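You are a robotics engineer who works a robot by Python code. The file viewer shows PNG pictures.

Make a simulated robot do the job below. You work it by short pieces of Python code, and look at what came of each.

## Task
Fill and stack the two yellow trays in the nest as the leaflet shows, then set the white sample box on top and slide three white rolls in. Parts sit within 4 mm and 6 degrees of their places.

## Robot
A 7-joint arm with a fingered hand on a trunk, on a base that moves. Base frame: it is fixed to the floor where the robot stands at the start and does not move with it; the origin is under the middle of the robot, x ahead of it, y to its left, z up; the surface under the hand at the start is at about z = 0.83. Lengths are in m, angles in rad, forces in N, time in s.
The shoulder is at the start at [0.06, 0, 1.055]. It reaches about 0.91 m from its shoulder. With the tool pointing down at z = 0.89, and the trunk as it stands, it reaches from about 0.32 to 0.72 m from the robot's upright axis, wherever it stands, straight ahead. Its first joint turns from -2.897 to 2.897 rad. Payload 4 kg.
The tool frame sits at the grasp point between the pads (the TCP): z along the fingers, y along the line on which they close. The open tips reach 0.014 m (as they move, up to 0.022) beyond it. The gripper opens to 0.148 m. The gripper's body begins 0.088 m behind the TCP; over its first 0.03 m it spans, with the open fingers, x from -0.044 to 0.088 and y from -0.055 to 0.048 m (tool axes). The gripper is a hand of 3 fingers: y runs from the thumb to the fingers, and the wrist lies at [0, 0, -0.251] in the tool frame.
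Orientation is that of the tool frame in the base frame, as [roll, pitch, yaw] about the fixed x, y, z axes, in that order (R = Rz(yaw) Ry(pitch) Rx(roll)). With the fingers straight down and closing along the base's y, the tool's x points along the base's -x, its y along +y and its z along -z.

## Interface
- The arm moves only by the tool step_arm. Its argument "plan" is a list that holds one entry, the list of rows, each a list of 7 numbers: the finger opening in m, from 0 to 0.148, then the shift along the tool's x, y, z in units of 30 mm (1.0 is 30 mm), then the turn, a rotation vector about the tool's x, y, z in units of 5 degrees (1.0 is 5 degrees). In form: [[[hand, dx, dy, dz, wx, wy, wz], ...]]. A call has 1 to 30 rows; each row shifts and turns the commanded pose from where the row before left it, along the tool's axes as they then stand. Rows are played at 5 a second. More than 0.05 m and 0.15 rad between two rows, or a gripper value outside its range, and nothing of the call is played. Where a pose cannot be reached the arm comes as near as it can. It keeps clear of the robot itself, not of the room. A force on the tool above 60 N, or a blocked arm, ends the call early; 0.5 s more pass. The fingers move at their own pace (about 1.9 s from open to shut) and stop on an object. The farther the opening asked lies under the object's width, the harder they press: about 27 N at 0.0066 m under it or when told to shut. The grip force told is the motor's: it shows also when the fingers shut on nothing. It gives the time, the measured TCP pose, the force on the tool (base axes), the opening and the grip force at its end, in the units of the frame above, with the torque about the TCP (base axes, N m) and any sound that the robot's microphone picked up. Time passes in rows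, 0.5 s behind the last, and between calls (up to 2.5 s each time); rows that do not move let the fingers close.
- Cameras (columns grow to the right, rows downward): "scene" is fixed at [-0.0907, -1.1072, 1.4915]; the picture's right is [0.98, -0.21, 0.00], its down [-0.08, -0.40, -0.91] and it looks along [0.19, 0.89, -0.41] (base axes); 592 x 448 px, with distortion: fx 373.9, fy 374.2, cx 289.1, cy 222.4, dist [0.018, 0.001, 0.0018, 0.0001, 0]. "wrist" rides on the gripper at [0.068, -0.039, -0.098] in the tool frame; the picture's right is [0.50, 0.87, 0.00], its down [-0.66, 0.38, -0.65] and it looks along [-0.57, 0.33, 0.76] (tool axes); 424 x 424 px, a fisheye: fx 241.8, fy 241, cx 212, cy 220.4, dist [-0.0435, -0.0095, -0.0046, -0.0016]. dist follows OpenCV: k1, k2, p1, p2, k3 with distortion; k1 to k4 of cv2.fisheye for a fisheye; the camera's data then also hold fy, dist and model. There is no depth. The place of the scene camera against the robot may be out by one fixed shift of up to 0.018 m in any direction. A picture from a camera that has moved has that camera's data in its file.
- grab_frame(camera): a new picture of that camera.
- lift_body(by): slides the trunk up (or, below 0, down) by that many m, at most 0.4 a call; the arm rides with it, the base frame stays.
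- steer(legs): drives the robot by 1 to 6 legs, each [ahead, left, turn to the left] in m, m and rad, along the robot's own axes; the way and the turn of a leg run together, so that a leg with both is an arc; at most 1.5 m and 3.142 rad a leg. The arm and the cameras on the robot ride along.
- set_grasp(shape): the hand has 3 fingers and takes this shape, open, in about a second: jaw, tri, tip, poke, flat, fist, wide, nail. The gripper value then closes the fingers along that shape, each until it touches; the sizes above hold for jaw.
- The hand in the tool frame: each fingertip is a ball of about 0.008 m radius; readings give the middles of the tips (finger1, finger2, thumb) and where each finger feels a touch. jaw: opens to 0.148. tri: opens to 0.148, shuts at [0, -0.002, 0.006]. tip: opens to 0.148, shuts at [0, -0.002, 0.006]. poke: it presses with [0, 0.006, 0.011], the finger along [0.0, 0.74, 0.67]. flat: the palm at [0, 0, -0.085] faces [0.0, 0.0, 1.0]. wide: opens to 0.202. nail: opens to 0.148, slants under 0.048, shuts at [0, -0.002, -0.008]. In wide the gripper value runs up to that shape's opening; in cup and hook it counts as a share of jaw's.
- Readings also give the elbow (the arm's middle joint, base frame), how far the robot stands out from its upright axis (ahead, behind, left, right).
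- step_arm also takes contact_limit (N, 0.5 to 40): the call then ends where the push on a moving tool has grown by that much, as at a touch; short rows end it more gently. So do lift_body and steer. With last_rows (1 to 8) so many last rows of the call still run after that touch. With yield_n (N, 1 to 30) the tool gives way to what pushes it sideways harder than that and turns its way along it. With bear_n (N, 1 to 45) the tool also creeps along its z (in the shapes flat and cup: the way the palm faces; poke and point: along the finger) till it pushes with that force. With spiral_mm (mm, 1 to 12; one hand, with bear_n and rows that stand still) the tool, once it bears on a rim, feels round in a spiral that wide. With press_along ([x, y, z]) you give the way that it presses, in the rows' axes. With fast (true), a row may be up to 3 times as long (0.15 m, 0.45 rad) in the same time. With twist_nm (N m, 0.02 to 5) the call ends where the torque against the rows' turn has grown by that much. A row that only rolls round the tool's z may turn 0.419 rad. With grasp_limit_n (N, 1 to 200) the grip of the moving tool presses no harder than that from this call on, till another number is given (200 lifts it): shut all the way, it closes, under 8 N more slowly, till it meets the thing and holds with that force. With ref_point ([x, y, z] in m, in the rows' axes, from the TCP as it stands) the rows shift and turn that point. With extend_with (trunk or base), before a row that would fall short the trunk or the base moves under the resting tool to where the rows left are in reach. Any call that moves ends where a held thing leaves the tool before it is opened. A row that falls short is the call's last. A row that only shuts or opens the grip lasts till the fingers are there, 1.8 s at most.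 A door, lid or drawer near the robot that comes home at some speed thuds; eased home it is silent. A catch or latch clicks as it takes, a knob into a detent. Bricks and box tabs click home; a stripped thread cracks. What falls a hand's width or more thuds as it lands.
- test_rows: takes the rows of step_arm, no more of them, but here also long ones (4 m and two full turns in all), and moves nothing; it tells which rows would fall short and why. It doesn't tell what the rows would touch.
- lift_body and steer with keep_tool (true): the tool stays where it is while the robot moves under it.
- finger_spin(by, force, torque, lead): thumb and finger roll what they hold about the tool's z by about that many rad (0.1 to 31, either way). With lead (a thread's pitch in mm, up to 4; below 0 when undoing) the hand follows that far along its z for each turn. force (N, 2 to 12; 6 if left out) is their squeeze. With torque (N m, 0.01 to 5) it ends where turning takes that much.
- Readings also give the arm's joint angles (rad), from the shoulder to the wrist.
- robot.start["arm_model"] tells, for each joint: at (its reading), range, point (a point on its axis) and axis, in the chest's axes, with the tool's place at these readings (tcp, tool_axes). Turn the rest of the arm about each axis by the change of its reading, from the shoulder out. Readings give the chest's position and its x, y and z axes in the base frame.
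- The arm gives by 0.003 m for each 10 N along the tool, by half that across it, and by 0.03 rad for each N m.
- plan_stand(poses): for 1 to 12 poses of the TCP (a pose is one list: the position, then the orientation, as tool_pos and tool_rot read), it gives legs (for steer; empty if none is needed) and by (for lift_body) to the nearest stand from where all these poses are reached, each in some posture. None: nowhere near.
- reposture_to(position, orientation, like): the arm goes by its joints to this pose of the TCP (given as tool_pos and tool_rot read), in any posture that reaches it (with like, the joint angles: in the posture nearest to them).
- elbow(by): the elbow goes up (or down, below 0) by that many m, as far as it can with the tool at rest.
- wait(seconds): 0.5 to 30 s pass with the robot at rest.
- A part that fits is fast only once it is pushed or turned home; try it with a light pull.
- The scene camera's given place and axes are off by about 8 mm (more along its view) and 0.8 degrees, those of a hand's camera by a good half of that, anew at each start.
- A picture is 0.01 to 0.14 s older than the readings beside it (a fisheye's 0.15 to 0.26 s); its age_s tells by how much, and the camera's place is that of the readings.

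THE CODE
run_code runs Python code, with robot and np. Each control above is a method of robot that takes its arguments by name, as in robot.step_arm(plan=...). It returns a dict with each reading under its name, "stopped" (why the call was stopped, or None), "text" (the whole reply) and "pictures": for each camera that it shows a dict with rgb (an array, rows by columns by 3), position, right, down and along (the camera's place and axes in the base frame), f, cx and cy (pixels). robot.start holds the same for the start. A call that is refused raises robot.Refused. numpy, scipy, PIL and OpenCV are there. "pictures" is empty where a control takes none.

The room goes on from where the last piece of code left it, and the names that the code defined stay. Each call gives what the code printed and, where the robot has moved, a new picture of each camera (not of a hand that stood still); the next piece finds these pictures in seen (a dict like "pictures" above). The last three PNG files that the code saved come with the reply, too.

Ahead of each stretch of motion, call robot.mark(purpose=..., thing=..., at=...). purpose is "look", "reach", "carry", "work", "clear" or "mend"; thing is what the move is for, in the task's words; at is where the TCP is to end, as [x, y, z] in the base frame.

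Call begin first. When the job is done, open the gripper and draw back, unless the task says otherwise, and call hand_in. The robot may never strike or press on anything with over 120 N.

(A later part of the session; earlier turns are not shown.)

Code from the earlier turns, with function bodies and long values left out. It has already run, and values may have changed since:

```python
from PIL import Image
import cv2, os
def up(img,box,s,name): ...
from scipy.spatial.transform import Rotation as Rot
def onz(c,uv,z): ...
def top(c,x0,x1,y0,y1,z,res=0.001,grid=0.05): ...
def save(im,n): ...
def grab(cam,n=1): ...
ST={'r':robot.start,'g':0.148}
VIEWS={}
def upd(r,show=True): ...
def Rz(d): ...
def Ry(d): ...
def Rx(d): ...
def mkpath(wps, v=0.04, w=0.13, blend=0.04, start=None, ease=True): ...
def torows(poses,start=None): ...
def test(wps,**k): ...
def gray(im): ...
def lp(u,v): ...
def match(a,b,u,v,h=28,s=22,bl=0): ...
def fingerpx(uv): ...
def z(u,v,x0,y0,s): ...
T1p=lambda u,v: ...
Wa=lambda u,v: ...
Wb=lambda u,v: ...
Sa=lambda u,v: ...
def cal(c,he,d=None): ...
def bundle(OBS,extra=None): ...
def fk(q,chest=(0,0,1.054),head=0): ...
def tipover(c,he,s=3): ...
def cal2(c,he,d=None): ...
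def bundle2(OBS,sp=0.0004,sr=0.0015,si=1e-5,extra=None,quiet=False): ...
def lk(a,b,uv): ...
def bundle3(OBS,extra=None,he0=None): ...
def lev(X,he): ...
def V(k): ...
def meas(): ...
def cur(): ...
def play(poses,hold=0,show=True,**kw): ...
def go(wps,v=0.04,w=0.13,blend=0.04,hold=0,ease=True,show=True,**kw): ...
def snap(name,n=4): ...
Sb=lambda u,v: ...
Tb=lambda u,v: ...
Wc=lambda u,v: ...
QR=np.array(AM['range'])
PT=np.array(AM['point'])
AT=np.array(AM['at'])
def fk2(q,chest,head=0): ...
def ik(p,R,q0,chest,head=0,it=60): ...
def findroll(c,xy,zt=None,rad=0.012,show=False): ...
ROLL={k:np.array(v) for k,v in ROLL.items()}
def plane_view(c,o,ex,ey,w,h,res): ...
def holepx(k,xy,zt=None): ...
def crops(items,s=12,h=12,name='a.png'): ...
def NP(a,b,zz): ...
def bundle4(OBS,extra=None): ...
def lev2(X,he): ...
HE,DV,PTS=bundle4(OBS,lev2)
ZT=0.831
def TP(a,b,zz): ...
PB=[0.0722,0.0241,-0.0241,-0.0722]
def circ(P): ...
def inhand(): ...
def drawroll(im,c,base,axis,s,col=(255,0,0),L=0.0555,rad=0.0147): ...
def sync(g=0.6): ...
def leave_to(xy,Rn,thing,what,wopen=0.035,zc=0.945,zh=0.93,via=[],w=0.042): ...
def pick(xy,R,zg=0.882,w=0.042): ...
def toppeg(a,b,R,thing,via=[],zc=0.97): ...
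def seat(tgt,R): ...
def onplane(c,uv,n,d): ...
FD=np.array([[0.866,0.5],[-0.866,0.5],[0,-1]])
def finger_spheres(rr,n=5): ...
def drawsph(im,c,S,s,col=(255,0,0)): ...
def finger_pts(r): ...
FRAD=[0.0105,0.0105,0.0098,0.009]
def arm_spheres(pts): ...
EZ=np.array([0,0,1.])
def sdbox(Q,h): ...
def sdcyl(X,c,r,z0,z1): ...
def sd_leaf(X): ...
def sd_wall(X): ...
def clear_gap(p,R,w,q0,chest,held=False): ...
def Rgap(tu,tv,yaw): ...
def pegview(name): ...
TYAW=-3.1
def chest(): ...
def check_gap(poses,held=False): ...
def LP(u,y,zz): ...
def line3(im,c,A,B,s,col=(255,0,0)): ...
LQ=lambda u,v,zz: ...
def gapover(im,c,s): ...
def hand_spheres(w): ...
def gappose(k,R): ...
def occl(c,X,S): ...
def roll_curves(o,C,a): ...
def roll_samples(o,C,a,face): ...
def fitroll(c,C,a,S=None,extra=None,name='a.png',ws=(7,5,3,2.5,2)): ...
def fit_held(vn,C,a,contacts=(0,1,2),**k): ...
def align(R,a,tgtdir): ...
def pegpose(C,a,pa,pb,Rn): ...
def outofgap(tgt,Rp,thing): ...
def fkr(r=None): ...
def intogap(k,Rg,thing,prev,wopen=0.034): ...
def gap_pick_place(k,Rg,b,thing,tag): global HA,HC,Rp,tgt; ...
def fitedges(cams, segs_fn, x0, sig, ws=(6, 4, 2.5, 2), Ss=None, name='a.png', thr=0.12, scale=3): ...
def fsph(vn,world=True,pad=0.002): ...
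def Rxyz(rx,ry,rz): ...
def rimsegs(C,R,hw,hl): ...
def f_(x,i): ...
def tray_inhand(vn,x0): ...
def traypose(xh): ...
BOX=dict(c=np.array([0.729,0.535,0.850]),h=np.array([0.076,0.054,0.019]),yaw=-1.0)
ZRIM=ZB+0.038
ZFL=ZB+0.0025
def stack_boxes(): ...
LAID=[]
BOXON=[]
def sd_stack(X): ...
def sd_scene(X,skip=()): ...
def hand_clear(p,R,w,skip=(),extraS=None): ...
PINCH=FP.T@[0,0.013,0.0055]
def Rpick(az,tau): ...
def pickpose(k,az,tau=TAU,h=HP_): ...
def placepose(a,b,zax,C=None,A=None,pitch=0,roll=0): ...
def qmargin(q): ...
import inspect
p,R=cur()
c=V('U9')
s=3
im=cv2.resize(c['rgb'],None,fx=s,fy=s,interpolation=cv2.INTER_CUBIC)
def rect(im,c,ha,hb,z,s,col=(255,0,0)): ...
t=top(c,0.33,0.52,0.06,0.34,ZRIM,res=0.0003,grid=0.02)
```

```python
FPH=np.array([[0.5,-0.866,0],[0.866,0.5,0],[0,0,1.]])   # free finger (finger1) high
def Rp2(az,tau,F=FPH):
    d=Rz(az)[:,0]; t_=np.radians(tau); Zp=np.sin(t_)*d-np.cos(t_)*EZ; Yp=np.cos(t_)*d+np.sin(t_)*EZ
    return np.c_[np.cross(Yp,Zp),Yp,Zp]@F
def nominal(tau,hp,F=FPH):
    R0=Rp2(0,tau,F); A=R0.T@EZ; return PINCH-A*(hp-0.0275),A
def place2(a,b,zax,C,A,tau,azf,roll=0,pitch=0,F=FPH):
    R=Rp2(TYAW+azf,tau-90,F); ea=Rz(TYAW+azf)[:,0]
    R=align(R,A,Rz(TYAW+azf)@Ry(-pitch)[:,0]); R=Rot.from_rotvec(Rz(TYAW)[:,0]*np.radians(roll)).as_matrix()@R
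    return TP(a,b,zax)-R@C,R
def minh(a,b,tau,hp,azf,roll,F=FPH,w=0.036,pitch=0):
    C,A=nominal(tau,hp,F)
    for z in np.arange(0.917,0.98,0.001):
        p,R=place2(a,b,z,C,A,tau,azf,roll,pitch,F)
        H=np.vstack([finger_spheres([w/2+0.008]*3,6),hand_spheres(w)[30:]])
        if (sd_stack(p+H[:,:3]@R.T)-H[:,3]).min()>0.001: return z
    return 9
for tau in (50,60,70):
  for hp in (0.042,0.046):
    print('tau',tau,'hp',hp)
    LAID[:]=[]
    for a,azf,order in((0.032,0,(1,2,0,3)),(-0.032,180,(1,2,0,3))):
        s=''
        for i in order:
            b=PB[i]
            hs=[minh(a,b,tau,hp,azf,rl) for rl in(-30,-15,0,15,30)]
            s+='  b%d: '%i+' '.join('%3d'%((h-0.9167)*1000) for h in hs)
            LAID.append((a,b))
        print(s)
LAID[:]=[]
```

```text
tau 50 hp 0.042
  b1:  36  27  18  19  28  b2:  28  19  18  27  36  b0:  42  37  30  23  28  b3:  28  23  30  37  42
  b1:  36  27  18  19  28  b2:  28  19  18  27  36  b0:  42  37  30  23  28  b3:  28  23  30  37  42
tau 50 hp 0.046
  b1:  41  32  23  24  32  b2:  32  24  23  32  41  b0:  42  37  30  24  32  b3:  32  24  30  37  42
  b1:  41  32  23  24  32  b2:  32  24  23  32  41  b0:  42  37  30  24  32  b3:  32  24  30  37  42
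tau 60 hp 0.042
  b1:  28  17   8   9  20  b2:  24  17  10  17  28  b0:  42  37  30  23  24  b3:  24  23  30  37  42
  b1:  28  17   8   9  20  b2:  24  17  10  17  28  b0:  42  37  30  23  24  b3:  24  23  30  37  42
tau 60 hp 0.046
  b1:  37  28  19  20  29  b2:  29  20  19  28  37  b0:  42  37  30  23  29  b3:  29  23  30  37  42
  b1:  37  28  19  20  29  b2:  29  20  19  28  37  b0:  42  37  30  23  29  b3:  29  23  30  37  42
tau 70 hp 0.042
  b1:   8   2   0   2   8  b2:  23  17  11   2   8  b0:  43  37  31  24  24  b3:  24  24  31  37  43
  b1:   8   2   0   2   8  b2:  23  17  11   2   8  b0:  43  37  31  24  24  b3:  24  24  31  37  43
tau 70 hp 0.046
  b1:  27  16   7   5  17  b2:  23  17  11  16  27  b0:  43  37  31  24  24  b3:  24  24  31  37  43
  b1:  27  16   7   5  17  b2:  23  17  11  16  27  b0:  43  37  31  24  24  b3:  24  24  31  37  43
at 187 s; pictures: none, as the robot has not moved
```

```python
def pick2(k,az,tau,hp,F=FPH):
    R=Rp2(az,tau,F); return np.r_[ROLL[k],ZT+hp]-R@PINCH2(F),R
def PINCH2(F): return np.r_[-0.0114*(F[1,:2]) if F is FPH else PINCH[:2],0.0055]
print(PINCH2(FPH))
for tau,hp in ((55,0.040),(60,0.040),(60,0.038),(65,0.040),(65,0.038)):
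    print('tau',tau,'hp',hp)
    LAID[:]=[]; s=''
    for i in (1,2,0,3):
        b=PB[i]; hs=[minh(0.032,b,tau,hp,0,rl) for rl in(-25,-15,0,15,25)]
        s+='  b%d: '%i+' '.join('%3d'%((h-0.9167)*1000) for h in hs); LAID.append((0.032,b))
    print(s)
LAID[:]=[]
order=['Y2','Y3','Y6','Y7','W5','Yf1','Yf2','W8','W9','Wb','Wa']
azs=np.arange(-150,151,15)
for tau,hp in((60,0.041),):
  print('     '+' '.join('%4d'%a for a in azs))
  for i,k in enumerate(order):
    row=[]
    for az in azs:
        p,R=pick2(k,az,tau,hp); D=hand_clear(p,R,0.043,skip=order[:i+1]); row.append(min(D.values()))
    print('%4s '%k+' '.join('%4d'%(x*1000) for x in row))
```

```text
[-0.0099 -0.0057  0.0055]
tau 55 hp 0.04
  b1:  25  18   8  10  18  b2:  21  17  10  18  25  b0:  41  37  30  23  21  b3:  21  23  30  37  41
tau 60 hp 0.04
  b1:  11   3   0   3  11  b2:  21  17  10   3  11  b0:  41  37  30  23  21  b3:  21  23  30  37  41
tau 60 hp 0.038
  b1:   6   2   0   2   6  b2:  21  17  10   2   6  b0:  41  37  30  23  21  b3:  21  23  30  37  41
tau 65 hp 0.04
  b1:   6   2   0   2   6  b2:  21  17  11   2   6  b0:  41  37  30  24  21  b3:  21  24  30  37  41
tau 65 hp 0.038
  b1:   6   2   0   2   6  b2:  21  17  11   2   6  b0:  41  37  30  24  21  b3:  21  24  30  37  41
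     -150 -135 -120 -105  -90  -75  -60  -45  -30  -15    0   15   30   45   60   75   90  105  120  135  150
  Y2  -15   -7    9    8   -1  -13  -18   -8    2    7   11   18   25   25   24   14   12    3  -11  -10   -1
  Y3   -2  -13  -17   -5    6   12   16   22   27   27   27   27   27   27   16    0   -6   -1   -2  -16  -16
  Y6  -15  -10    5   18   23   27   27   27   27   27   23   10   -6  -13   -5   -7  -10   -2  -15  -13   -3
  Y7  -12  -10   -1  -15  -10   -5  -12   -7   -8  -15   -5   10    6   -6  -11  -10   -8    2   12   15    8
  W5    2   -9  -18  -12   -1    4    8   14   21   25   22   22   23   26   15   11    7    3   -4  -16  -17
 Yf1  -60  -28  -10  -17  -13  -16   -8    5   13   -1  -11  -17   -7    5   12   16   15   10   -7  -44  -72
 Yf2 -113  -81  -40  -19   -3    1    0    0    0    1    4    9    9   15   24   27   19  -16  -60  -97 -125
  W8  -14   -1   11   10   -2  -14  -18   -7    3    7   12   18   26   25   22   15   15    8    6    4    4
  W9   16   14   16   23   27   27   27   27   27   27   27   27   27   27   27   27   26   13    9   13   16
  Wb   -4   14   20   10    2    0    0   10   18   22   27   27   27   12   24   26   27   27   27   11  -15
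  Wa   27   27   27   23    9   -6  -14  -18  -18  -15  -11  -16  -19  -17  -10   -2    9    5   27   27   27
at 187 s; pictures: none, as the robot has not moved
```

```python
def pick2(k,az,tau,hp,F=FPH):
    R=Rp2(az,tau,F); return np.r_[ROLL[k],ZT+hp]-R@PINCH,R
for tau,hp in ((60,0.040),(65,0.040),(70,0.040),(70,0.038),(75,0.040)):
    print('tau',tau,'hp',hp)
    LAID[:]=[]; s=''
    for i in (1,2,0,3):
        b=PB[i]; hs=[minh(0.032,b,tau,hp,180,rl) for rl in(-25,-15,0,15,25)]
        s+='  b%d: '%i+' '.join('%3d'%((h-0.9167)*1000) for h in hs); LAID.append((0.032,b))
    print(s)
LAID[:]=[]
for tau,hp in((65,0.040),(70,0.040)):
  print('     '+' '.join('%4d'%a for a in azs))
  for i,k in enumerate(order):
    row=[]
    for az in azs:
        p,R=pick2(k,az,tau,hp); D=hand_clear(p,R,0.043,skip=order[:i+1]); row.append(min(D.values()))
    print('%4s '%k+' '.join('%4d'%(x*1000) for x in row))
```

```text
tau 60 hp 0.04
  b1:  27  27  27  27  27  b2:  27  27  27  27  27  b0:  41  37  34  34  35  b3:  35  34  34  37  41
tau 65 hp 0.04
  b1:  21  20  20  20  21  b2:  21  20  20  20  21  b0:  41  37  30  28  29  b3:  29  28  30  37  41
tau 70 hp 0.04
  b1:  14  13  13  13  14  b2:  21  17  13  13  14  b0:  41  37  31  24  22  b3:  22  24  31  37  41
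tau 70 hp 0.038
  b1:  13  11  11  11  13  b2:  21  17  11  11  13  b0:  41  37  31  24  21  b3:  21  24  31  37  41
tau 75 hp 0.04
  b1:   6   7   7   7   6  b2:  21  17  11   7   6  b0:  41  37  31  24  21  b3:  21  24  31  37  41
     -150 -135 -120 -105  -90  -75  -60  -45  -30  -15    0   15   30   45   60   75   90  105  120  135  150
  Y2  -15   -7    3    6   -2  -13  -20   -8    2    7   11   17   24   27   27   -1   -3   -2  -11  -14   -5
  Y3   -4  -14  -20   -5    6   12   15   21   27   27   27   27   27   27   16    0   -7   -5   -3  -16  -17
  Y6  -17  -11    5   17   23   27   27   27   27   27   23   10   -6  -14  -10   -7  -12   -5  -16  -14   -6
  Y7  -12  -14   -5  -15  -13  -10  -14   -7  -10  -15   -5   10   -1  -16  -19  -20   -8    1    5   15    6
  W5   -4   -8  -20  -12   -1    4    7   13   20   27   26   25   26   16   -1   -4   -5    3   -4  -16  -19
 Yf1  -68  -34  -11  -20  -13  -19  -10    3   11   -2  -14  -20   -7    5   12   15   14   10  -12  -51  -80
 Yf2 -121  -87  -44  -21   -2   -2   -2   -3   -2   -3   -4    2    6   15   24   27   19  -19  -65 -104 -133
  W8  -13   -3    9    8   -3  -14  -19   -7    2    7   11   17   25   22    5   -1   15    7    2   -3   -4
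  W9   13   12   15   22   27   27   27   27   27   27   27   27   27   27   27   27   20    6    1    6   13
  Wb  -11   10   13    6   -1   -2   -1    9   18   22   26   27   13   -3    9   16   27   27   27    4  -24
  Wa   27   27   27   23    9   -6  -14  -20  -20  -19  -19  -20  -20  -19  -19   -3    7   -3   27   27   27
     -150 -135 -120 -105  -90  -75  -60  -45  -30  -15    0   15   30   45   60   75   90  105  120  135  150
  Y2  -16  -12   -4    4   -2  -13  -21   -8    2    7   10   16   24   27   26  -15  -19  -20  -11  -15  -11
  Y3   -5  -16  -19   -5    6   12   15   21   27   27   27   27   27   27   16    0   -8  -11   -8  -16  -17
  Y6  -19  -10    5   17   23   27   27   27   27   27   23   10   -6  -17  -13   -7  -15  -11  -16  -19  -11
  Y7  -12  -15  -11  -15  -15  -11  -17   -7  -15  -17   -5   10  -17  -25  -23  -27  -11   -8   -2   13    6
  W5  -10  -12  -23  -12   -1    4    7   13   20   27   27   27   27    5  -19  -21  -21    1   -4  -16  -19
 Yf1  -75  -40  -11  -22  -13  -19  -10    2   10   -4  -14  -22  -14    5   12   15   14    9  -17  -58  -88
 Yf2 -128  -92  -47  -22   -2   -6   -6   -6   -6   -9  -12   -6    3   14   24   27   19  -21  -70 -111 -141
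  W8  -14   -2    9    8   -3  -14  -19   -7    2    7   11   17   24    6  -13  -19    8    6   -3   -8  -13
  W9    5   10   14   21   27   27   27   27   27   27   27   27   27   27   27   13   15   -3   -8   -1    4
  Wb  -18    4    4    2   -5   -6   -3    8   18   22   26   27   -2  -20   -3    8   24   27   27   -1  -31
  Wa   27   27   27   23    9   -6  -13  -23  -24  -25  -28  -28  -28  -23  -29   -5   -4   -9   27   27   24
at 187 s; pictures: none, as the robot has not moved
```

```python
import time
TAU2,HP2=70,0.040
def sd_plat(X,ch):
    bx,by,cz=ch
    q=X-np.array([bx,by,cz-0.212]); x=q[:,0]-np.clip(q[:,0],-0.11,0.023)
    e=np.stack([np.hypot(x,q[:,1])-0.18,np.abs(q[:,2])-0.02],-1)
    d=np.linalg.norm(np.maximum(e,0),axis=-1)+np.minimum(e.max(-1),0)-0.03
    d2=sdcyl(X,(bx+0.06,by),0.09,cz-0.17,cz+0.03)
    d3=sdcyl(X,(bx-0.17,by),0.09,cz-0.2,1.6)
    return np.minimum(np.minimum(d,d2),d3)
def armclear(q,p,R,ch,skip=(),w=0.043):
    _,_,pts,_=fk2(q,ch); A=arm_spheres(pts)[:-4]; H=hand_spheres(w); Hw=np.c_[p+H[:,:3]@R.T,H[:,3]]
    S=np.vstack([A,Hw]); a=(sd_plat(S[:,:3],ch)-S[:,3]).min()
    D=sd_scene(A[:,:3],skip); b=min((d-A[:,3]).min() for d in D.values())
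    return a,b
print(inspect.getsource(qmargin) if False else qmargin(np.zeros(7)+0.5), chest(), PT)
def seeds(p,R,ch):
    wr=p-0.251*R[:,2]; a=np.arctan2(wr[1]-ch[1],wr[0]-ch[0]-0.06)
    return [[a,0.4,0,2.0,q5,q6,q7] for q5,q6 in((0,0.8),(0,-0.8),(1.5,0.8),(-1.5,0.8)) for q7 in(-1.5,1.5)]
def bestik(p,R,ch):
    out=[]
    for s in seeds(p,R,ch):
        q,e=ik(p,R,s,ch,it=40)
        if e<1e-3: out.append((min(np.minimum(q-QR[:,0],QR[:,1]-q)),q))
    return max(out,key=lambda t:t[0]) if out else (-1,None)
C2,A2=nominal(TAU2,HP2)
AZS={'Y2':[15,30,45],'Y3':[-45,-15,15,45],'Y6':[-90,-60,-30,0],'Y7':[15],'W5':[-30,0,30],'Yf1':[-30,60,75],'Yf2':[45,60,75],'W8':[0,15,30]}
t0=time.time()
for ch in [(bx,by,cz) for bx in(-0.15,-0.05,0.03) for by in(0.1,0.25,0.4,0.55) for cz in (0.9,1.0)]:
    ch=np.array(ch); s=''
    for i,(k,al) in enumerate(AZS.items()):
        best=(-9,0,0)
        for az in al:
            p,R=pick2(k,az,TAU2,HP2); d=np.linalg.norm(p-0.251*R[:,2]-ch-[0.06,0,0])
            _,_,pts,_=fk2(AT,ch); sh=pts[1]; d=np.linalg.norm(p-0.251*R[:,2]-sh)
            H=hand_spheres(0.043); Hw=np.vstack([np.c_[p+H[:,:3]@R.T,H[:,3]],[[*(p-0.251*R[:,2]),0.05]]])
            cl=(sd_plat(Hw[:,:3],ch)-Hw[:,3]).min()
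            sc=min(d-0.25,0.667-d,cl)
            if sc>best[0]: best=(sc,az)
        s+=' %s %3d/%3d'%(k,best[0]*1000,best[1])
    for a,b in((0.032,0.0722),(0.032,-0.0722),(-0.032,0.0722),(-0.032,-0.0722),(-0.09,0.033),(-0.09,-0.033)):
        p,R=place2(a,b,0.94,C2,A2,TAU2,180); d=np.linalg.norm(p-0.251*R[:,2]-sh); s+=' %3d'%(1000*min(d-0.25,0.667-d))
    print(ch,s)
print(time.time()-t0)
```

```text
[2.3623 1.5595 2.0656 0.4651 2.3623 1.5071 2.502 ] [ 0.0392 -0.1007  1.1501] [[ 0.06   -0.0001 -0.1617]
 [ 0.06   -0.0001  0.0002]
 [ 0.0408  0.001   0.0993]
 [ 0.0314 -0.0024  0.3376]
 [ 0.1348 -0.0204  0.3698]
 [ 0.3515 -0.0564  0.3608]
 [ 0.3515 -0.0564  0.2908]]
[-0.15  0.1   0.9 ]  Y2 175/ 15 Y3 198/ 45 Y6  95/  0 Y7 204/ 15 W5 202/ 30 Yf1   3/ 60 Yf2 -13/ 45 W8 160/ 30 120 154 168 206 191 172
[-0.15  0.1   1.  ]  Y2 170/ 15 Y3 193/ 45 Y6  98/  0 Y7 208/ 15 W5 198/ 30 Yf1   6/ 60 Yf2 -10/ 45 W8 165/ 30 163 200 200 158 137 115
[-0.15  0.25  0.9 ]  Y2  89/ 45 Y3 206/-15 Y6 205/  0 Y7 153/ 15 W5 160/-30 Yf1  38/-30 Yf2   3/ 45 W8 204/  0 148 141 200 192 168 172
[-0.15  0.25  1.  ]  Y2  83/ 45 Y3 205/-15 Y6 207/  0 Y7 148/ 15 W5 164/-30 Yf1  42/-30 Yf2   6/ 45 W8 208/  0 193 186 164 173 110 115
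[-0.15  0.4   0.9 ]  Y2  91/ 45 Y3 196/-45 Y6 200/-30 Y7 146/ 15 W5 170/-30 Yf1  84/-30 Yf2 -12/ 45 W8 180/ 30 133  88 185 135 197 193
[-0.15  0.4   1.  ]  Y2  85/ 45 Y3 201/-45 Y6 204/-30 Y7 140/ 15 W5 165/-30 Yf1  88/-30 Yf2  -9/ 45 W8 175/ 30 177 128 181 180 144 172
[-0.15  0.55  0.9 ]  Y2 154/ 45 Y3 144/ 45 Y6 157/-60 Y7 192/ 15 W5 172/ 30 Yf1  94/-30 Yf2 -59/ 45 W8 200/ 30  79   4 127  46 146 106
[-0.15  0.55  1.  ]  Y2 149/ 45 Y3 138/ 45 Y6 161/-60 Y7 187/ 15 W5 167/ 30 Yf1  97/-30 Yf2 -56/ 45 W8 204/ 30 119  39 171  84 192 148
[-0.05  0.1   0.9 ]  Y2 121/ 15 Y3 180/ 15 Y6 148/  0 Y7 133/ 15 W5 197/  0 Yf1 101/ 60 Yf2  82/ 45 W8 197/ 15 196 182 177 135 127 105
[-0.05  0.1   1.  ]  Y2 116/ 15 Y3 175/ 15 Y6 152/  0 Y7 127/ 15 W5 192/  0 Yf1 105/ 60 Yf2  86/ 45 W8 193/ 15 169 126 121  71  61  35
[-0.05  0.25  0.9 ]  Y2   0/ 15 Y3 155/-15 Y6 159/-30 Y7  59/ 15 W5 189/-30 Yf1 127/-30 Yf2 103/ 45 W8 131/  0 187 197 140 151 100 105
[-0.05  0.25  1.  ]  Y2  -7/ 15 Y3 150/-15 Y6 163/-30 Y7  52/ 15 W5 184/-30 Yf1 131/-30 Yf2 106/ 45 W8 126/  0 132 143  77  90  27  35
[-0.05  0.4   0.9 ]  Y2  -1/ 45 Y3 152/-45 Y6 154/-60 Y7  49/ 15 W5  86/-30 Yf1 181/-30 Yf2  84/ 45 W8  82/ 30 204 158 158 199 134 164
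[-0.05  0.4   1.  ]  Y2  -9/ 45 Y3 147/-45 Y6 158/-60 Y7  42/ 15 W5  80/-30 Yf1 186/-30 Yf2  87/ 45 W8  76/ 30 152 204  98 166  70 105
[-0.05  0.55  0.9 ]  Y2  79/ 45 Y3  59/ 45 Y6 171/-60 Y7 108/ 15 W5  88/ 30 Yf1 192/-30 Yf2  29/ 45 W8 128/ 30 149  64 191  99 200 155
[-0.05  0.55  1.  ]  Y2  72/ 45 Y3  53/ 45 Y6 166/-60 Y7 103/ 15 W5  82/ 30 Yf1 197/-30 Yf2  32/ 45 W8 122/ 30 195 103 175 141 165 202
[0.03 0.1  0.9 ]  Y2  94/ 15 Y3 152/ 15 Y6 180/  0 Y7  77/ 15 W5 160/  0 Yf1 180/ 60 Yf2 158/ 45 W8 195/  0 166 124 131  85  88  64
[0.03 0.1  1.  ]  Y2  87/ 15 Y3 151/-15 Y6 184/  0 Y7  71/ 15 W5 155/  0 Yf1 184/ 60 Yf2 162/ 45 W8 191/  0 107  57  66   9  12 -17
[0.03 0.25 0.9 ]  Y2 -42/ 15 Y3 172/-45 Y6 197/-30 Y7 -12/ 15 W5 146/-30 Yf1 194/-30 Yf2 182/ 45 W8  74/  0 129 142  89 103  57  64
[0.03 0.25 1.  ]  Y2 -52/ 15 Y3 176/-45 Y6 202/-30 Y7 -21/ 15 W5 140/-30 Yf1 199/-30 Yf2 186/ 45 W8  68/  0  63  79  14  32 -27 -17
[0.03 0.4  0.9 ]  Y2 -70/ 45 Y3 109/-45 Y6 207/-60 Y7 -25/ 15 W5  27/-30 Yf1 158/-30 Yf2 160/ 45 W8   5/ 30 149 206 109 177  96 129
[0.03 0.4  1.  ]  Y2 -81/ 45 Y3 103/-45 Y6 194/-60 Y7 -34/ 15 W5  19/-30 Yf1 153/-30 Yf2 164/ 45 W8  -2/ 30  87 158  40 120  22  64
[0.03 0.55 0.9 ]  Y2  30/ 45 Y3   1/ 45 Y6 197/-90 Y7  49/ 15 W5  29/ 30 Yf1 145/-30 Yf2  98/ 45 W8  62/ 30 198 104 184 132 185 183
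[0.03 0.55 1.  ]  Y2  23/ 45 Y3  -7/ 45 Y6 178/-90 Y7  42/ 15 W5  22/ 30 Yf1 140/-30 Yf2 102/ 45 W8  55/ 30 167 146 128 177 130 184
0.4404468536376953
at 187 s; pictures: none, as the robot has not moved
```

```python
def rotpath(R0,R1,n,way=0):
    # swing + twist interpolation; way: +1/-1 forces the twist direction about tool z
    z0,z1=R0[:,2],R1[:,2]; ax=np.cross(z0,z1); s=np.linalg.norm(ax); ang=np.arctan2(s,z0@z1); ax=ax/s if s>1e-9 else EZ
    Rs=Rot.from_rotvec(ax*ang).as_matrix()@R0; M=Rs.T@R1; tw=np.arctan2(M[1,0],M[0,0])
    if way>0 and tw<-0.5: tw+=2*np.pi
    if way<0 and tw>0.5: tw-=2*np.pi
    return [Rot.from_rotvec(ax*ang*u).as_matrix()@R0@Rz(np.degrees(tw*u)) for u in np.linspace(0,1,n+1)[1:]],tw
def simpath(q,poses,ch,skip=(),chk=True):
    Q=[];worst=[9,9,9];E=0
    for p,R in poses:
        q,e=ik(p,R,q,ch,it=25); Q.append(q); E=max(E,e)
        if chk:
            a,b=armclear(q,p,R,ch,skip); worst=[min(worst[0],a),min(worst[1],b),min(worst[2],qmargin(q).min())]
    return np.array(Q),E,worst
def seg(P0,P1,n=20,way=0,lift=0):
    Rs,tw=rotpath(P0[1],P1[1],n,way); us=np.linspace(0,1,n+1)[1:]
    return [(P0[0]*(1-u)+P1[0]*u,R) for u,R in zip(us,Rs)]
def upz(P,z): return (np.r_[P[0][:2],z],P[1])
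PLAN=[('Y2',30,0.032,0,15),('Y3',0,0.032,1,0),('Y6',-15,0.032,2,0),('Y7',15,0.032,3,-15),('W5',10,-0.032,0,15),('Yf1',-30,-0.032,1,0),('Yf2',60,-0.032,2,0),('W8',20,-0.032,3,-15)]
def simall(ch,way,show=True):
    ch=np.array(ch); q=np.array(ST['r']['joint angles']) if 'joint angles' in ST['r'] else None
    P=(meas()[0]+np.r_[ch[:2]-chest()[:2],0],meas()[1]); 
    Q,E,w=simpath(q,[P],ch,chk=False); q=Q[-1]; done=[]
    for i,(k,az,a,j,rl) in enumerate(PLAN):
        done.append(k); Pk=pick2(k,az,TAU2,HP2); Pl=place2(a,PB[j],0.935,C2,A2,TAU2,180,rl)
        Q1,E1,w1=simpath(q,seg(P,upz(Pk,0.97),way=-way if i else 0)+seg(upz(Pk,0.97),Pk,4),ch,done); q=Q1[-1]
        Q2,E2,w2=simpath(q,seg(Pk,upz(Pk,0.97),4)+seg(upz(Pk,0.97),upz(Pl,0.99),way=way)+seg(upz(Pl,0.99),Pl,3),ch,done); 
        if show: print(k,'pick',np.round(q,2),'E %.4f'%E1,np.round(w1,3),'dq %.2f'%np.abs(np.diff(Q1,axis=0)).max(),'| place',np.round(Q2[-1],2),'E %.4f'%E2,np.round(w2,3),'dq %.2f'%np.abs(np.diff(Q2,axis=0)).max())
        q=Q2[-1]; P=upz(Pl,0.99)
print([k for k in ST['r'].keys()])
np.set_printoptions(linewidth=220,suppress=True)
```

```text
['stopped', 'text', 'time_s', 'tool_pos', 'tool_rot', 'contact_force', 'mean force', 'ft_torque', 'gripper_width', 'grasp_force', 'shape', 'fingertips', 'joint angles', 'elbow', "joints allow a turn about the tool's z of", 'trunk travel left (down, up)', 'robot x, y, heading', 'stands out', 'chest position', 'chest axes', 'pictures']
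at 187 s; pictures: none, as the robot has not moved
```

```python
for ch in ([-0.08,0.33,0.95],[-0.06,0.12,0.93]):
    for way in (1,-1):
        print(ch,way); simall(ch,way)
```

```text
[-0.08, 0.33, 0.95] 1
Y2 pick [-2.1  -0.61 -1.81  2.53 -0.06 -0.59  0.44] E 0.0393 [0.063 0.111 0.034] dq 0.24 | place [-0.77  1.05 -1.85  1.97  1.44  1.71  3.  ] E 0.0358 [0.079 0.126 0.004] dq 0.90
Y3 pick [-1.89  2.03 -1.86  2.43  2.19  0.98  0.58] E 0.0000 [0.054 0.216 0.002] dq 0.16 | place [-0.68  1.35 -2.07  1.91  1.52  1.83  2.99] E 0.0278 [0.068 0.155 0.   ] dq 0.30
Y6 pick [-1.7   2.02 -1.95  2.07  1.77  0.87  1.1 ] E 0.0000 [0.065 0.156 0.033] dq 0.13 | place [-0.66  1.06 -1.85  1.87  1.33  1.54  2.95] E 0.0249 [0.077 0.177 0.008] dq 0.13
Y7 pick [-1.2   1.43 -1.58  2.37  2.7   1.4  -0.56] E 0.0000 [0.167 0.051 0.151] dq 0.19 | place [-0.68  1.11 -1.87  1.9   1.3   1.34  2.87] E 0.0000 [0.167 0.061 0.076] dq 0.19
W5 pick [-1.54  1.62 -1.67  2.46  2.67  1.16 -0.25] E 0.0000 [0.148 0.136 0.104] dq 0.17 | place [-0.82  1.15 -2.02  2.12  1.38  1.86  2.94] E 0.0107 [0.148 0.145 0.016] dq 0.30
Yf1 pick [-0.92  2.03 -2.22  1.52  1.86  0.92  1.31] E 0.0000 [ 0.091 -0.015  0.029] dq 0.11 | place [-0.8   1.26 -2.1   2.12  1.36  1.76  2.84] E 0.0000 [0.101 0.002 0.069] dq 0.09
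Yf2 pick [-0.13  1.45 -1.3   0.65  2.5   1.52 -0.57] E 0.0000 [0.194 0.001 0.184] dq 0.25 | place [-0.66  1.21 -2.04  2.07  1.37  1.74  2.75] E 0.0000 [0.194 0.015 0.188] dq 0.24
W8 pick [-1.28  1.84 -1.78  2.27  2.8   1.44 -0.11] E 0.0000 [0.118 0.075 0.065] dq 0.16 | place [-0.67  1.27 -2.07  2.1   1.38  1.54  2.67] E 0.0000 [0.128 0.089 0.121] dq 0.15
[-0.08, 0.33, 0.95] -1
Y2 pick [-2.1  -0.61 -1.81  2.53 -0.06 -0.59  0.44] E 0.0393 [0.063 0.111 0.034] dq 0.24 | place [-1.72 -0.97 -1.34  1.92 -0.93  1.12 -1.43] E 0.0358 [0.12  0.126 0.011] dq 0.16
Y3 pick [-2.76 -1.33 -1.6   2.43 -2.54  1.92  2.99] E 0.0000 [0.079 0.059 0.012] dq 1.60 | place [-1.91 -1.36 -1.07  1.91 -1.45  1.72 -1.3 ] E 0.0000 [0.153 0.069 0.05 ] dq 0.22
Y6 pick [-2.83 -1.45 -1.56  2.17 -2.61  2.01  2.88] E 0.0238 [0.194 0.021 0.   ] dq 0.24 | place [-1.85 -1.42 -1.04  1.87 -1.48  1.75 -1.42] E 0.0221 [0.194 0.022 0.   ] dq 0.24
Y7 pick [-2.04 -1.45 -1.55  2.37 -2.68  1.01  2.48] E 0.0000 [0.168 0.049 0.004] dq 0.21 | place [-1.67 -0.94 -1.38  1.9  -1.32  1.36 -1.56] E 0.0000 [0.168 0.06  0.063] dq 0.26
W5 pick [-2.33 -1.09 -1.69  2.46 -2.66  1.27  2.99] E 0.0000 [0.144 0.105 0.011] dq 0.30 | place [-1.65 -1.24 -1.08  2.12 -1.11  1.36 -1.22] E 0.0000 [0.145 0.119 0.038] dq 0.31
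Yf1 pick [-2.85 -1.12 -2.05  1.52 -2.32  1.4   2.99] E 0.0000 [0.194 0.062 0.005] dq 0.24 | place [-1.61 -1.1  -1.11  2.12 -1.18  1.43 -1.31] E 0.0000 [0.195 0.08  0.022] dq 0.23
Yf2 pick [-2.66 -1.45 -1.84  0.65 -0.1   0.93 -0.33] E 0.0000 [0.194 0.003 0.015] dq 0.25 | place [-1.35 -0.76 -1.29  2.07 -0.88  1.07 -1.68] E 0.0000 [0.165 0.02  0.048] dq 0.24
W8 pick [-2.44 -0.75 -2.04  2.27  0.21 -0.78  0.26] E 0.0000 [0.116 0.078 0.298] dq 0.17 | place [-1.29 -0.56 -1.35  2.1  -0.97  0.98 -1.73] E 0.0000 [0.095 0.089 0.304] dq 0.27
[-0.06, 0.12, 0.93] 1
code21:33: RuntimeWarning: divide by zero encountered in scalar divide
  dq*=min(1,0.3/np.abs(dq).max()); q=np.clip(q+dq,QR[:,0],QR[:,1])
Y2 pick [ 0.25  1.09  1.49  2.35 -2.54  1.38  2.97] E 0.0000 [0.112 0.094 0.031] dq 1.39 | place [ 0.7   1.64  2.19  1.18 -1.17  1.47  2.94] E 0.4986 [ 0.098 -0.083  0.001] dq 0.54
Y3 pick [ 1.15 -1.1   1.87  1.81 -0.43  0.31  2.74] E 0.4640 [0.072 0.042 0.061] dq 1.91 | place [ 1.84 -1.42  0.92  2.25  1.48  1.76  3.  ] E 0.1052 [0.108 0.165 0.001] dq 0.50
Y6 pick [ 1.39 -1.45  1.6   1.35  0.41  0.73  2.21] E 0.0801 [0.194 0.156 0.001] dq 0.11 | place [ 1.87 -1.33  0.98  2.24  1.44  1.63  2.99] E 0.0888 [0.191 0.167 0.009] dq 0.33
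Y7 pick [ 1.43 -1.43  1.52  2.16  2.53  0.77 -0.2 ] E 0.0615 [0.194 0.051 0.009] dq 0.20 | place [ 2.02 -1.3   0.98  2.06  1.28  1.61  3.  ] E 0.0507 [0.171 0.061 0.007] dq 0.34
W5 pick [ 1.24 -1.46  1.52  2.06  2.19  0.47  0.24] E 0.0273 [0.194 0.136 0.003] dq 0.17 | place [ 1.64 -1.3   0.94  2.48  1.52  1.74  2.99] E 0.1225 [0.146 0.145 0.017] dq 0.60
Yf1 pick [ 1.98 -1.47  1.63  0.97  0.39  0.79  2.23] E 0.0977 [0.179 0.062 0.001] dq 0.16 | place [ 1.73 -1.36  0.9   2.35  1.37  1.66  2.99] E 0.0970 [0.173 0.08  0.008] dq 0.30
Yf2 pick [ 2.55 -1.45  1.67  0.89  2.63  1.36 -0.45] E 0.0704 [ 0.194 -0.013  0.008] dq 0.21 | place [ 1.9  -1.15  0.94  2.21  1.23  1.74  2.99] E 0.0609 [0.187 0.003 0.016] dq 0.19
W8 pick [ 1.45 -1.47  1.53  1.96  2.47  0.7  -0.08] E 0.0378 [0.194 0.08  0.   ] dq 0.23 | place [ 1.94 -1.43  0.83  2.21  1.22  1.7   2.99] E 0.0242 [0.179 0.089 0.007] dq 0.27
[-0.06, 0.12, 0.93] -1
Y2 pick [ 0.25  1.09  1.49  2.35 -2.54  1.38  2.97] E 0.0000 [0.112 0.094 0.031] dq 1.39 | place [ 0.85  1.1   1.97  1.97 -1.26  1.39 -0.73] E 0.0000 [0.169 0.109 0.067] dq 0.21
Y3 pick [-0.28  1.26  1.42  1.81 -2.4   1.92  3.  ] E 0.0000 [0.194 0.055 0.005] dq 0.28 | place [ 0.72  1.25  2.07  1.94 -1.43  1.83 -0.77] E 0.0000 [0.194 0.066 0.039] dq 0.20
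Y6 pick [-0.45  1.27  1.3   1.35 -2.34  1.89  2.96] E 0.0000 [0.194 0.068 0.044] dq 0.20 | place [ 0.87  1.27  2.1   1.98 -1.4   1.8  -0.86] E 0.0000 [0.194 0.076 0.077] dq 0.21
Y7 pick [ 0.4   1.53  1.67  2.16 -2.7   1.53  2.54] E 0.0000 [ 0.194 -0.019  0.167] dq 0.18 | place [ 0.92  1.13  2.    1.99 -1.41  1.86 -0.96] E 0.0000 [ 0.194 -0.007  0.078] dq 0.19
W5 pick [ 0.11  1.22  1.46  2.06 -2.5   1.63  2.91] E 0.0000 [0.194 0.05  0.093] dq 0.20 | place [ 0.82  1.25  2.16  2.15 -1.31  1.58 -0.53] E 0.0000 [0.194 0.065 0.125] dq 0.18
Yf1 pick [-0.26  1.29  1.14  0.97 -2.3   1.58  2.81] E 0.0000 [0.194 0.032 0.196] dq 0.18 | place [ 0.86  1.11  2.11  2.12 -1.24  1.7  -0.64] E 0.0000 [0.192 0.045 0.224] dq 0.18
Yf2 pick [ 0.24  1.7   2.03  0.89 -1.3   0.77  0.35] E 0.0000 [ 0.174 -0.038  0.281] dq 0.17 | place [ 1.01  1.17  2.17  2.17 -1.24  1.71 -0.74] E 0.0000 [ 0.183 -0.037  0.213] dq 0.17
W8 pick [ 0.22  1.24  1.45  1.96 -2.57  1.28  2.76] E 0.0000 [0.194 0.025 0.242] dq 0.19 | place [ 1.06  1.02  2.09  2.17 -1.24  1.78 -0.86] E 0.0000 [0.193 0.042 0.143] dq 0.20
at 187 s; pictures: none, as the robot has not moved
```

```python
def ikn(p,R,q0,ch,it=25,pull=0.3):
    q=np.array(q0,float)
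    for i in range(it):
        a,A,pts,axs=fk2(q,ch)
        e=np.r_[p-a,0.25*cv2.Rodrigues(R@A.T)[0].ravel()]
        J=np.vstack([np.cross(axs,a-pts).T,0.25*axs.T]); Ji=J.T@np.linalg.inv(J@J.T+2e-5*np.eye(6))
        g=np.zeros(7); g[2]=-q[2]
        dn=(np.eye(7)-Ji@J)@g*pull if i<it-4 else 0*g
        dq=Ji@e+dn; m=np.abs(dq).max()
        if m<2e-4: break
        q=np.clip(q+dq*min(1,0.3/m),QR[:,0],QR[:,1])
    return q,np.linalg.norm(e)
def simn(q,poses,ch,skip=()):
    Q=[];worst=[9,9,9];E=0
    for p,R in poses:
        q,e=ikn(p,R,q,ch,it=12); Q.append(q); E=max(E,e)
        a,b=armclear(q,p,R,ch,skip); worst=[min(worst[0],a),min(worst[1],b),min(worst[2],qmargin(q).min())]
    return np.array(Q),E,worst
AZS={'Y2':[15,30,45],'Y3':[-30,0,30,45],'Y6':[-60,-30,0],'Y7':[15],'W5':[-30,0,30],'Yf1':[-30,60,75],'Yf2':[45,60,75],'W8':[0,15,30]}
def evalstand(ch,show=False):
    ch=np.array(ch); Pl=place2(0.032,0,0.935,C2,A2,TAU2,180,0)
    wr=Pl[0]-0.251*Pl[1][:,2]; q0,e=ikn(*upz(Pl,0.99),[np.arctan2(wr[1]-ch[1],wr[0]-ch[0]-0.06),0,0,1.8,0,0.9,-0.5],ch,it=60)
    done=[]; out=''; tot=[]
    for k,al in AZS.items():
        done.append(k); best=None
        for az in al:
            Pk=pick2(k,az,TAU2,HP2)
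            for way in(1,-1):
                Q,E,w=simn(q0,seg(upz(Pl,0.99),upz(Pk,0.97),12,way)+seg(upz(Pk,0.97),Pk,2),ch,done)
                dq=np.abs(np.diff(np.vstack([q0,Q]),axis=0)).max()
                sc=min(w[0]/0.03,w[1]/0.03,w[2]/0.3,1.2)-E*200-max(0,dq-0.35)*2-0.02*np.abs(Q[-1]-q0).sum()
                if best is None or sc>best[0]: best=(sc,az,way,Q[-1],w,dq)
        tot.append(best[0]); out+=' %s %.2f(%d,%d)'%(k,best[0],best[1],best[2])
        if show: print(k,best[1:3],np.round(best[3],2),np.round(best[4],3),round(best[5],2))
    print(ch,np.round(q0,1),out); return min(tot)
t0=time.time()
for ch in ([-0.06,0.12,0.95],[-0.06,0.2,0.9],[-0.1,0.25,0.9],[-0.1,0.35,0.9],[-0.08,0.5,0.9],[-0.1,0.25,0.8],[-0.1,0.4,0.8]):
    evalstand(ch)
print(time.time()-t0)
cs=cal(VIEWS['S0'],HE) if 'S0' in VIEWS else None
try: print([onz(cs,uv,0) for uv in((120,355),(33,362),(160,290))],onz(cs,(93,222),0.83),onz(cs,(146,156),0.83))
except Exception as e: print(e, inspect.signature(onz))
```

```text
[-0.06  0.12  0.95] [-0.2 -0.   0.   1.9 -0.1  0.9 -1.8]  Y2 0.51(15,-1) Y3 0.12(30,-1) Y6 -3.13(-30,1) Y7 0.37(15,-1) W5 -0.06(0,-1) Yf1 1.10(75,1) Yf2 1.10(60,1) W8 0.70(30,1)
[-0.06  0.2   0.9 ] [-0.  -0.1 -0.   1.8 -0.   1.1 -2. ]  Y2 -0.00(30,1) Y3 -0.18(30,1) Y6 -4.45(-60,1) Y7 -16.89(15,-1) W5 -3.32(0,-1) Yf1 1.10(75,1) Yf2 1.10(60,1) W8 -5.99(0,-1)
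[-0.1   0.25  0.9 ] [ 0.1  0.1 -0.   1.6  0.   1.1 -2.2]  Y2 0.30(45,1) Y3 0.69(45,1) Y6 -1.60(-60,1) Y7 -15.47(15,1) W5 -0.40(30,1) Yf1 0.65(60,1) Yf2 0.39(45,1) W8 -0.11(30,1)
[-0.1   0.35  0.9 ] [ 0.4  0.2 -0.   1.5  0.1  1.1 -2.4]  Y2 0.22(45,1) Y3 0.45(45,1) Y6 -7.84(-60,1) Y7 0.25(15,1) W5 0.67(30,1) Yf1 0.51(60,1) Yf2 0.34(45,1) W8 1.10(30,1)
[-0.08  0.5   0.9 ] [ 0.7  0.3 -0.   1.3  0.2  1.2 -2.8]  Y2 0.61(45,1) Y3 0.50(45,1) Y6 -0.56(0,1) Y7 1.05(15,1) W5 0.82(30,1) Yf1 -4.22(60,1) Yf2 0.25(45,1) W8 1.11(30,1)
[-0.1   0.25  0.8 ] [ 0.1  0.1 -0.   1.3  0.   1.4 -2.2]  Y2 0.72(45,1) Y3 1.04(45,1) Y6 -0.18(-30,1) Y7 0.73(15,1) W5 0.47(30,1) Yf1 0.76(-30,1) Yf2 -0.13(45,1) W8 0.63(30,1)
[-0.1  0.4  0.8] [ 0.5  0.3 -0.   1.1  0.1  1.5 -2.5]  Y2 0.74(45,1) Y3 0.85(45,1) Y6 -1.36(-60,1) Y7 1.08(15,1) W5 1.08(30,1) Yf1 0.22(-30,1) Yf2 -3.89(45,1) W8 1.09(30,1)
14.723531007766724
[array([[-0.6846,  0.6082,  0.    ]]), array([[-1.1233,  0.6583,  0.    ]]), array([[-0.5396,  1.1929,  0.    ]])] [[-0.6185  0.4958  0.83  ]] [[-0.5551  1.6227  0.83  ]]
at 187 s; pictures: none, as the robot has not moved
```

```python
def ikup(p,R,ch,q7ref=None):
    wr=p-0.251*R[:,2]; a=np.arctan2(wr[1]-ch[1],wr[0]-ch[0]-0.06); out=[]
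    # position the wrist first, then solve the three wrist joints
    q=np.array([a,0.3,0,1.8,0,0.9,0.])
    for i in range(30):
        _,_,pts,axs=fk2(q,ch); tcp,A,_,_=fk2(q,ch); w_=tcp-0.251*A[:,2]; e=wr-w_
        if np.linalg.norm(e)<1e-5: break
        J=np.cross(axs[[0,1,3]],w_-pts[[0,1,3]]).T; d=np.linalg.solve(J.T@J+1e-5*np.eye(3),J.T@e); d*=min(1,0.4/np.abs(d).max()); q[[0,1,3]]+=d
    if np.linalg.norm(e)>1e-3 or q[3]<0.03: return None
    q[4:]=0; _,A0,_,axs=fk2(q,ch); B=np.c_[np.cross(axs[5],axs[4]),axs[5],axs[4]]
    e3=Rot.from_matrix(B.T@R@A0.T@B).as_euler('ZYZ'); q[4:]=e3
    return q
print(np.round(ikup(*meas(),chest()),3),ST['r']['joint angles'])
def okaz(k,skip,tau,hp=0.040,minc=0.009,azs=np.arange(-150,151,5)):
    out=[]
    for az in azs:
        p,R=pick2(k,az,tau,hp); c=min(hand_clear(p,R,0.043,skip=skip).values())
        if c>=minc: out.append((int(az),c))
    return out
ORD=[('Y2',70),('Y3',70),('Y7',70),('Y6',70),('W5',60),('Yf1',60),('Yf2',60),('W8',60)]
OK={}
for i,(k,tau) in enumerate(ORD):
    OK[k]=okaz(k,[o[0] for o in ORD[:i+1]],tau); print(k,[(a,int(c*1000)) for a,c in OK[k]])
```

```text
[-0.699  0.452  0.     1.762 -0.003  0.934  0.756] [-0.602, 0.457, 0.124, 1.766, -0.072, 0.929, 0.81]
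Y2 [(-5, 9), (0, 10), (5, 12), (10, 14), (15, 16), (20, 19), (25, 21), (30, 24), (35, 26), (40, 27), (45, 27), (50, 27), (55, 27), (60, 26), (65, 11)]
Y3 [(-85, 9), (-80, 10), (-75, 12), (-70, 13), (-65, 14), (-60, 15), (-55, 17), (-50, 19), (-45, 21), (-40, 23), (-35, 26), (-30, 27), (-25, 27), (-20, 27), (-15, 27), (-10, 27), (-5, 27), (0, 27), (5, 27), (10, 27), (15, 27), (20, 27), (25, 27), (30, 27), (35, 27), (40, 27), (45, 27), (50, 26), (55, 21), (60, 16), (65, 10)]
Y7 [(15, 10), (135, 13), (140, 12), (145, 9)]
Y6 [(-115, 9), (-110, 14), (-105, 17), (-100, 20), (-95, 22), (-90, 23), (-85, 24), (-80, 25), (-75, 27), (-70, 27), (-65, 27), (-60, 27), (-55, 27), (-50, 27), (-45, 27), (-40, 27), (-35, 27), (-30, 27), (-25, 27), (-20, 27), (-15, 27), (-10, 27), (-5, 26), (0, 23), (5, 19), (10, 15), (15, 10)]
W5 [(-55, 9), (-50, 11), (-45, 13), (-40, 16), (-35, 18), (-30, 21), (-25, 23), (-20, 26), (-15, 24), (-10, 24), (-5, 23), (0, 22), (5, 22), (10, 22), (15, 22), (20, 22), (25, 22), (30, 23), (35, 24), (40, 24), (45, 25), (50, 23), (55, 19), (60, 15), (65, 13), (70, 12), (75, 11), (80, 9)]
Yf1 [(-40, 10), (-35, 14), (-30, 13), (55, 10), (60, 12), (65, 13), (70, 14), (75, 15), (80, 17), (85, 17), (90, 14), (95, 13), (100, 11), (105, 10), (110, 9)]
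Yf2 [(15, 9), (20, 11), (25, 10), (30, 10), (35, 11), (40, 13), (45, 15), (50, 17), (55, 20), (60, 24), (65, 27), (70, 27), (75, 27), (80, 27), (85, 24), (90, 19), (95, 16)]
W8 [(-120, 11), (-115, 15), (-110, 15), (-105, 10), (-5, 10), (0, 11), (5, 13), (10, 15), (15, 18), (20, 20), (25, 22), (30, 25), (35, 27), (40, 26), (45, 25), (50, 24), (55, 23), (60, 23), (65, 20), (70, 17), (75, 16), (80, 16), (85, 19), (90, 15), (95, 12), (100, 10), (105, 9), (125, 9), (130, 9)]
at 187 s; pictures: none, as the robot has not moved
```

```python
def score(p,R,ch,skip,hc=0.03):
    q=ikup(p,R,ch)
    if q is None: return -9,None,None
    a,b=armclear(q,p,R,ch,skip); m=qmargin(q).min()
    return min(a/0.03,b/0.025,m/0.25,(q[5]-0.2)/0.35,hc/0.014,1.5),q,(a,b,m)
def evalstand2(ch,show=False):
    ch=np.array(ch); out=[]; s=''
    for i,(k,tau) in enumerate(ORD):
        best=(-9,0,None,None); skip=[o[0] for o in ORD[:i+1]]
        for az,c in OK[k][::1]:
            if az%10==5 and az!=15: continue
            sc,q,d=score(*pick2(k,az,tau,0.04),ch,skip,c)
            if sc>best[0]: best=(sc,az,q,d)
        out.append(best[0]); s+=' %s %.1f(%d)'%(k,best[0],best[1])
        if show: print(k,round(best[0],2),best[1],np.round(best[2],2),np.round(best[3],3))
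    for a,j,rl,tau in((0.032,0,15,70),(0.032,3,-15,70),(-0.032,0,15,60),(-0.032,3,-15,60)):
        C,A=nominal(tau,0.04); sc,q,d=score(*place2(a,PB[j],0.95,C,A,tau,180,rl),ch,list(ROLL)); out.append(sc); s+=' %.1f'%sc
        if show: print(a,j,np.round(q,2),np.round(d,3))
    return out,s
res=[]
for bx in(-0.16,-0.12,-0.08,-0.04,0.0):
  for by in(0.0,0.1,0.2,0.3,0.4,0.48):
    for cz in(0.78,0.86,0.94,1.02):
        o,s=evalstand2([bx,by,cz]); res.append((min(o),min(o[:4]+o[8:10]),min(o[4:8]+o[10:]),(bx,by,cz),s))
for key in(0,1,2):
    print('key',key)
    for r_ in sorted(res,key=lambda t:-t[key])[:7]: print(round(r_[key],2),r_[3],r_[4])
```

```text
key 0
0.76 (-0.16, 0.4, 0.86)  Y2 1.5(50) Y3 1.5(50) Y7 0.8(15) Y6 1.0(0) W5 1.5(50) Yf1 1.0(-30) Yf2 0.8(20) W8 1.5(50) 1.5 1.5 1.4 1.2
0.76 (-0.16, 0.4, 0.94)  Y2 1.5(60) Y3 1.5(50) Y7 0.8(15) Y6 1.5(-10) W5 1.5(50) Yf1 1.0(-30) Yf2 0.8(20) W8 1.5(50) 1.5 1.5 0.8 1.0
0.76 (-0.12, 0.1, 0.86)  Y2 1.2(60) Y3 1.0(60) Y7 0.8(15) Y6 0.9(-20) W5 1.2(-40) Yf1 0.9(60) Yf2 0.8(20) W8 1.3(70) 1.5 1.5 1.5 1.5
0.76 (-0.12, 0.4, 0.86)  Y2 1.5(60) Y3 1.3(50) Y7 0.8(15) Y6 1.2(0) W5 1.5(50) Yf1 1.0(-30) Yf2 1.0(40) W8 1.5(50) 1.5 1.5 1.2 0.9
0.76 (-0.08, 0.1, 0.86)  Y2 1.2(60) Y3 1.0(60) Y7 0.8(15) Y6 1.1(-30) W5 0.9(70) Yf1 1.0(70) Yf2 1.3(50) W8 1.3(70) 1.5 1.5 1.5 1.5
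0.74 (-0.08, 0.0, 0.94)  Y2 1.4(30) Y3 1.1(30) Y7 0.8(15) Y6 1.0(-10) W5 0.9(70) Yf1 1.0(70) Yf2 0.7(40) W8 1.2(80) 1.5 1.5 1.0 1.5
0.73 (-0.08, 0.1, 0.94)  Y2 1.4(20) Y3 1.4(20) Y7 0.8(15) Y6 0.7(15) W5 1.0(60) Yf1 1.0(70) Yf2 1.2(50) W8 1.3(70) 1.5 1.5 0.9 1.3
key 1
0.76 (-0.16, 0.0, 0.94)  Y2 1.1(60) Y3 0.9(-10) Y7 0.8(15) Y6 1.4(0) W5 1.3(-10) Yf1 -9.0(0) Yf2 -9.0(0) W8 1.3(70) 1.5 1.5 1.1 1.5
0.76 (-0.16, 0.0, 1.02)  Y2 1.4(20) Y3 1.2(30) Y7 0.8(15) Y6 0.9(0) W5 0.9(70) Yf1 -9.0(0) Yf2 -9.0(0) W8 1.3(70) 1.3 1.5 0.4 1.4
0.76 (-0.16, 0.4, 0.86)  Y2 1.5(50) Y3 1.5(50) Y7 0.8(15) Y6 1.0(0) W5 1.5(50) Yf1 1.0(-30) Yf2 0.8(20) W8 1.5(50) 1.5 1.5 1.4 1.2
0.76 (-0.16, 0.4, 0.94)  Y2 1.5(60) Y3 1.5(50) Y7 0.8(15) Y6 1.5(-10) W5 1.5(50) Yf1 1.0(-30) Yf2 0.8(20) W8 1.5(50) 1.5 1.5 0.8 1.0
0.76 (-0.16, 0.4, 1.02)  Y2 1.5(60) Y3 1.5(-30) Y7 0.8(15) Y6 1.5(-20) W5 1.5(40) Yf1 0.8(-40) Yf2 0.8(30) W8 1.5(50) 1.3 1.3 -0.2 0.3
0.76 (-0.16, 0.48, 0.86)  Y2 1.5(40) Y3 1.5(40) Y7 0.8(15) Y6 1.1(-10) W5 1.5(40) Yf1 1.0(-30) Yf2 0.7(15) W8 1.5(40) 1.5 1.4 0.8 0.4
0.76 (-0.16, 0.48, 0.94)  Y2 1.5(50) Y3 1.5(50) Y7 0.8(15) Y6 1.5(-20) W5 1.5(40) Yf1 0.9(-30) Yf2 0.8(20) W8 1.5(40) 1.3 1.4 0.2 0.2
key 2
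1.04 (-0.08, 0.3, 0.86)  Y2 0.9(60) Y3 1.2(60) Y7 -0.2(15) Y6 1.1(10) W5 1.5(50) Yf1 1.0(70) Yf2 1.3(50) W8 1.4(60) 1.5 1.5 1.4 1.5
1.04 (-0.04, 0.0, 0.86)  Y2 0.9(40) Y3 1.2(-20) Y7 0.2(15) Y6 1.2(-10) W5 1.4(-30) Yf1 1.0(70) Yf2 1.2(50) W8 1.2(80) 1.5 1.5 1.5 1.5
0.98 (-0.08, 0.2, 0.94)  Y2 0.8(60) Y3 1.5(10) Y7 -0.2(15) Y6 1.1(10) W5 1.1(60) Yf1 1.0(70) Yf2 1.5(60) W8 1.4(60) 1.5 1.5 1.0 1.1
0.96 (-0.12, 0.2, 0.86)  Y2 1.5(60) Y3 1.2(60) Y7 -0.0(15) Y6 0.7(15) W5 1.1(60) Yf1 1.0(-30) Yf2 1.0(40) W8 1.4(60) 1.5 1.5 1.5 1.5
0.96 (-0.12, 0.2, 0.94)  Y2 1.3(60) Y3 1.5(10) Y7 -0.4(15) Y6 1.1(10) W5 1.1(60) Yf1 1.0(-30) Yf2 1.0(40) W8 1.4(60) 1.5 1.5 1.0 1.1
0.96 (-0.12, 0.3, 0.86)  Y2 1.4(60) Y3 1.3(50) Y7 0.0(15) Y6 1.0(10) W5 1.5(50) Yf1 1.0(-30) Yf2 1.0(40) W8 1.4(50) 1.5 1.5 1.5 1.5
0.96 (-0.08, 0.3, 0.78)  Y2 1.4(60) Y3 1.2(50) Y7 0.2(15) Y6 0.6(-60) W5 1.5(50) Yf1 1.0(-30) Yf2 1.0(40) W8 1.5(50) 1.5 1.5 1.4 1.5
at 187 s; pictures: none, as the robot has not moved
```

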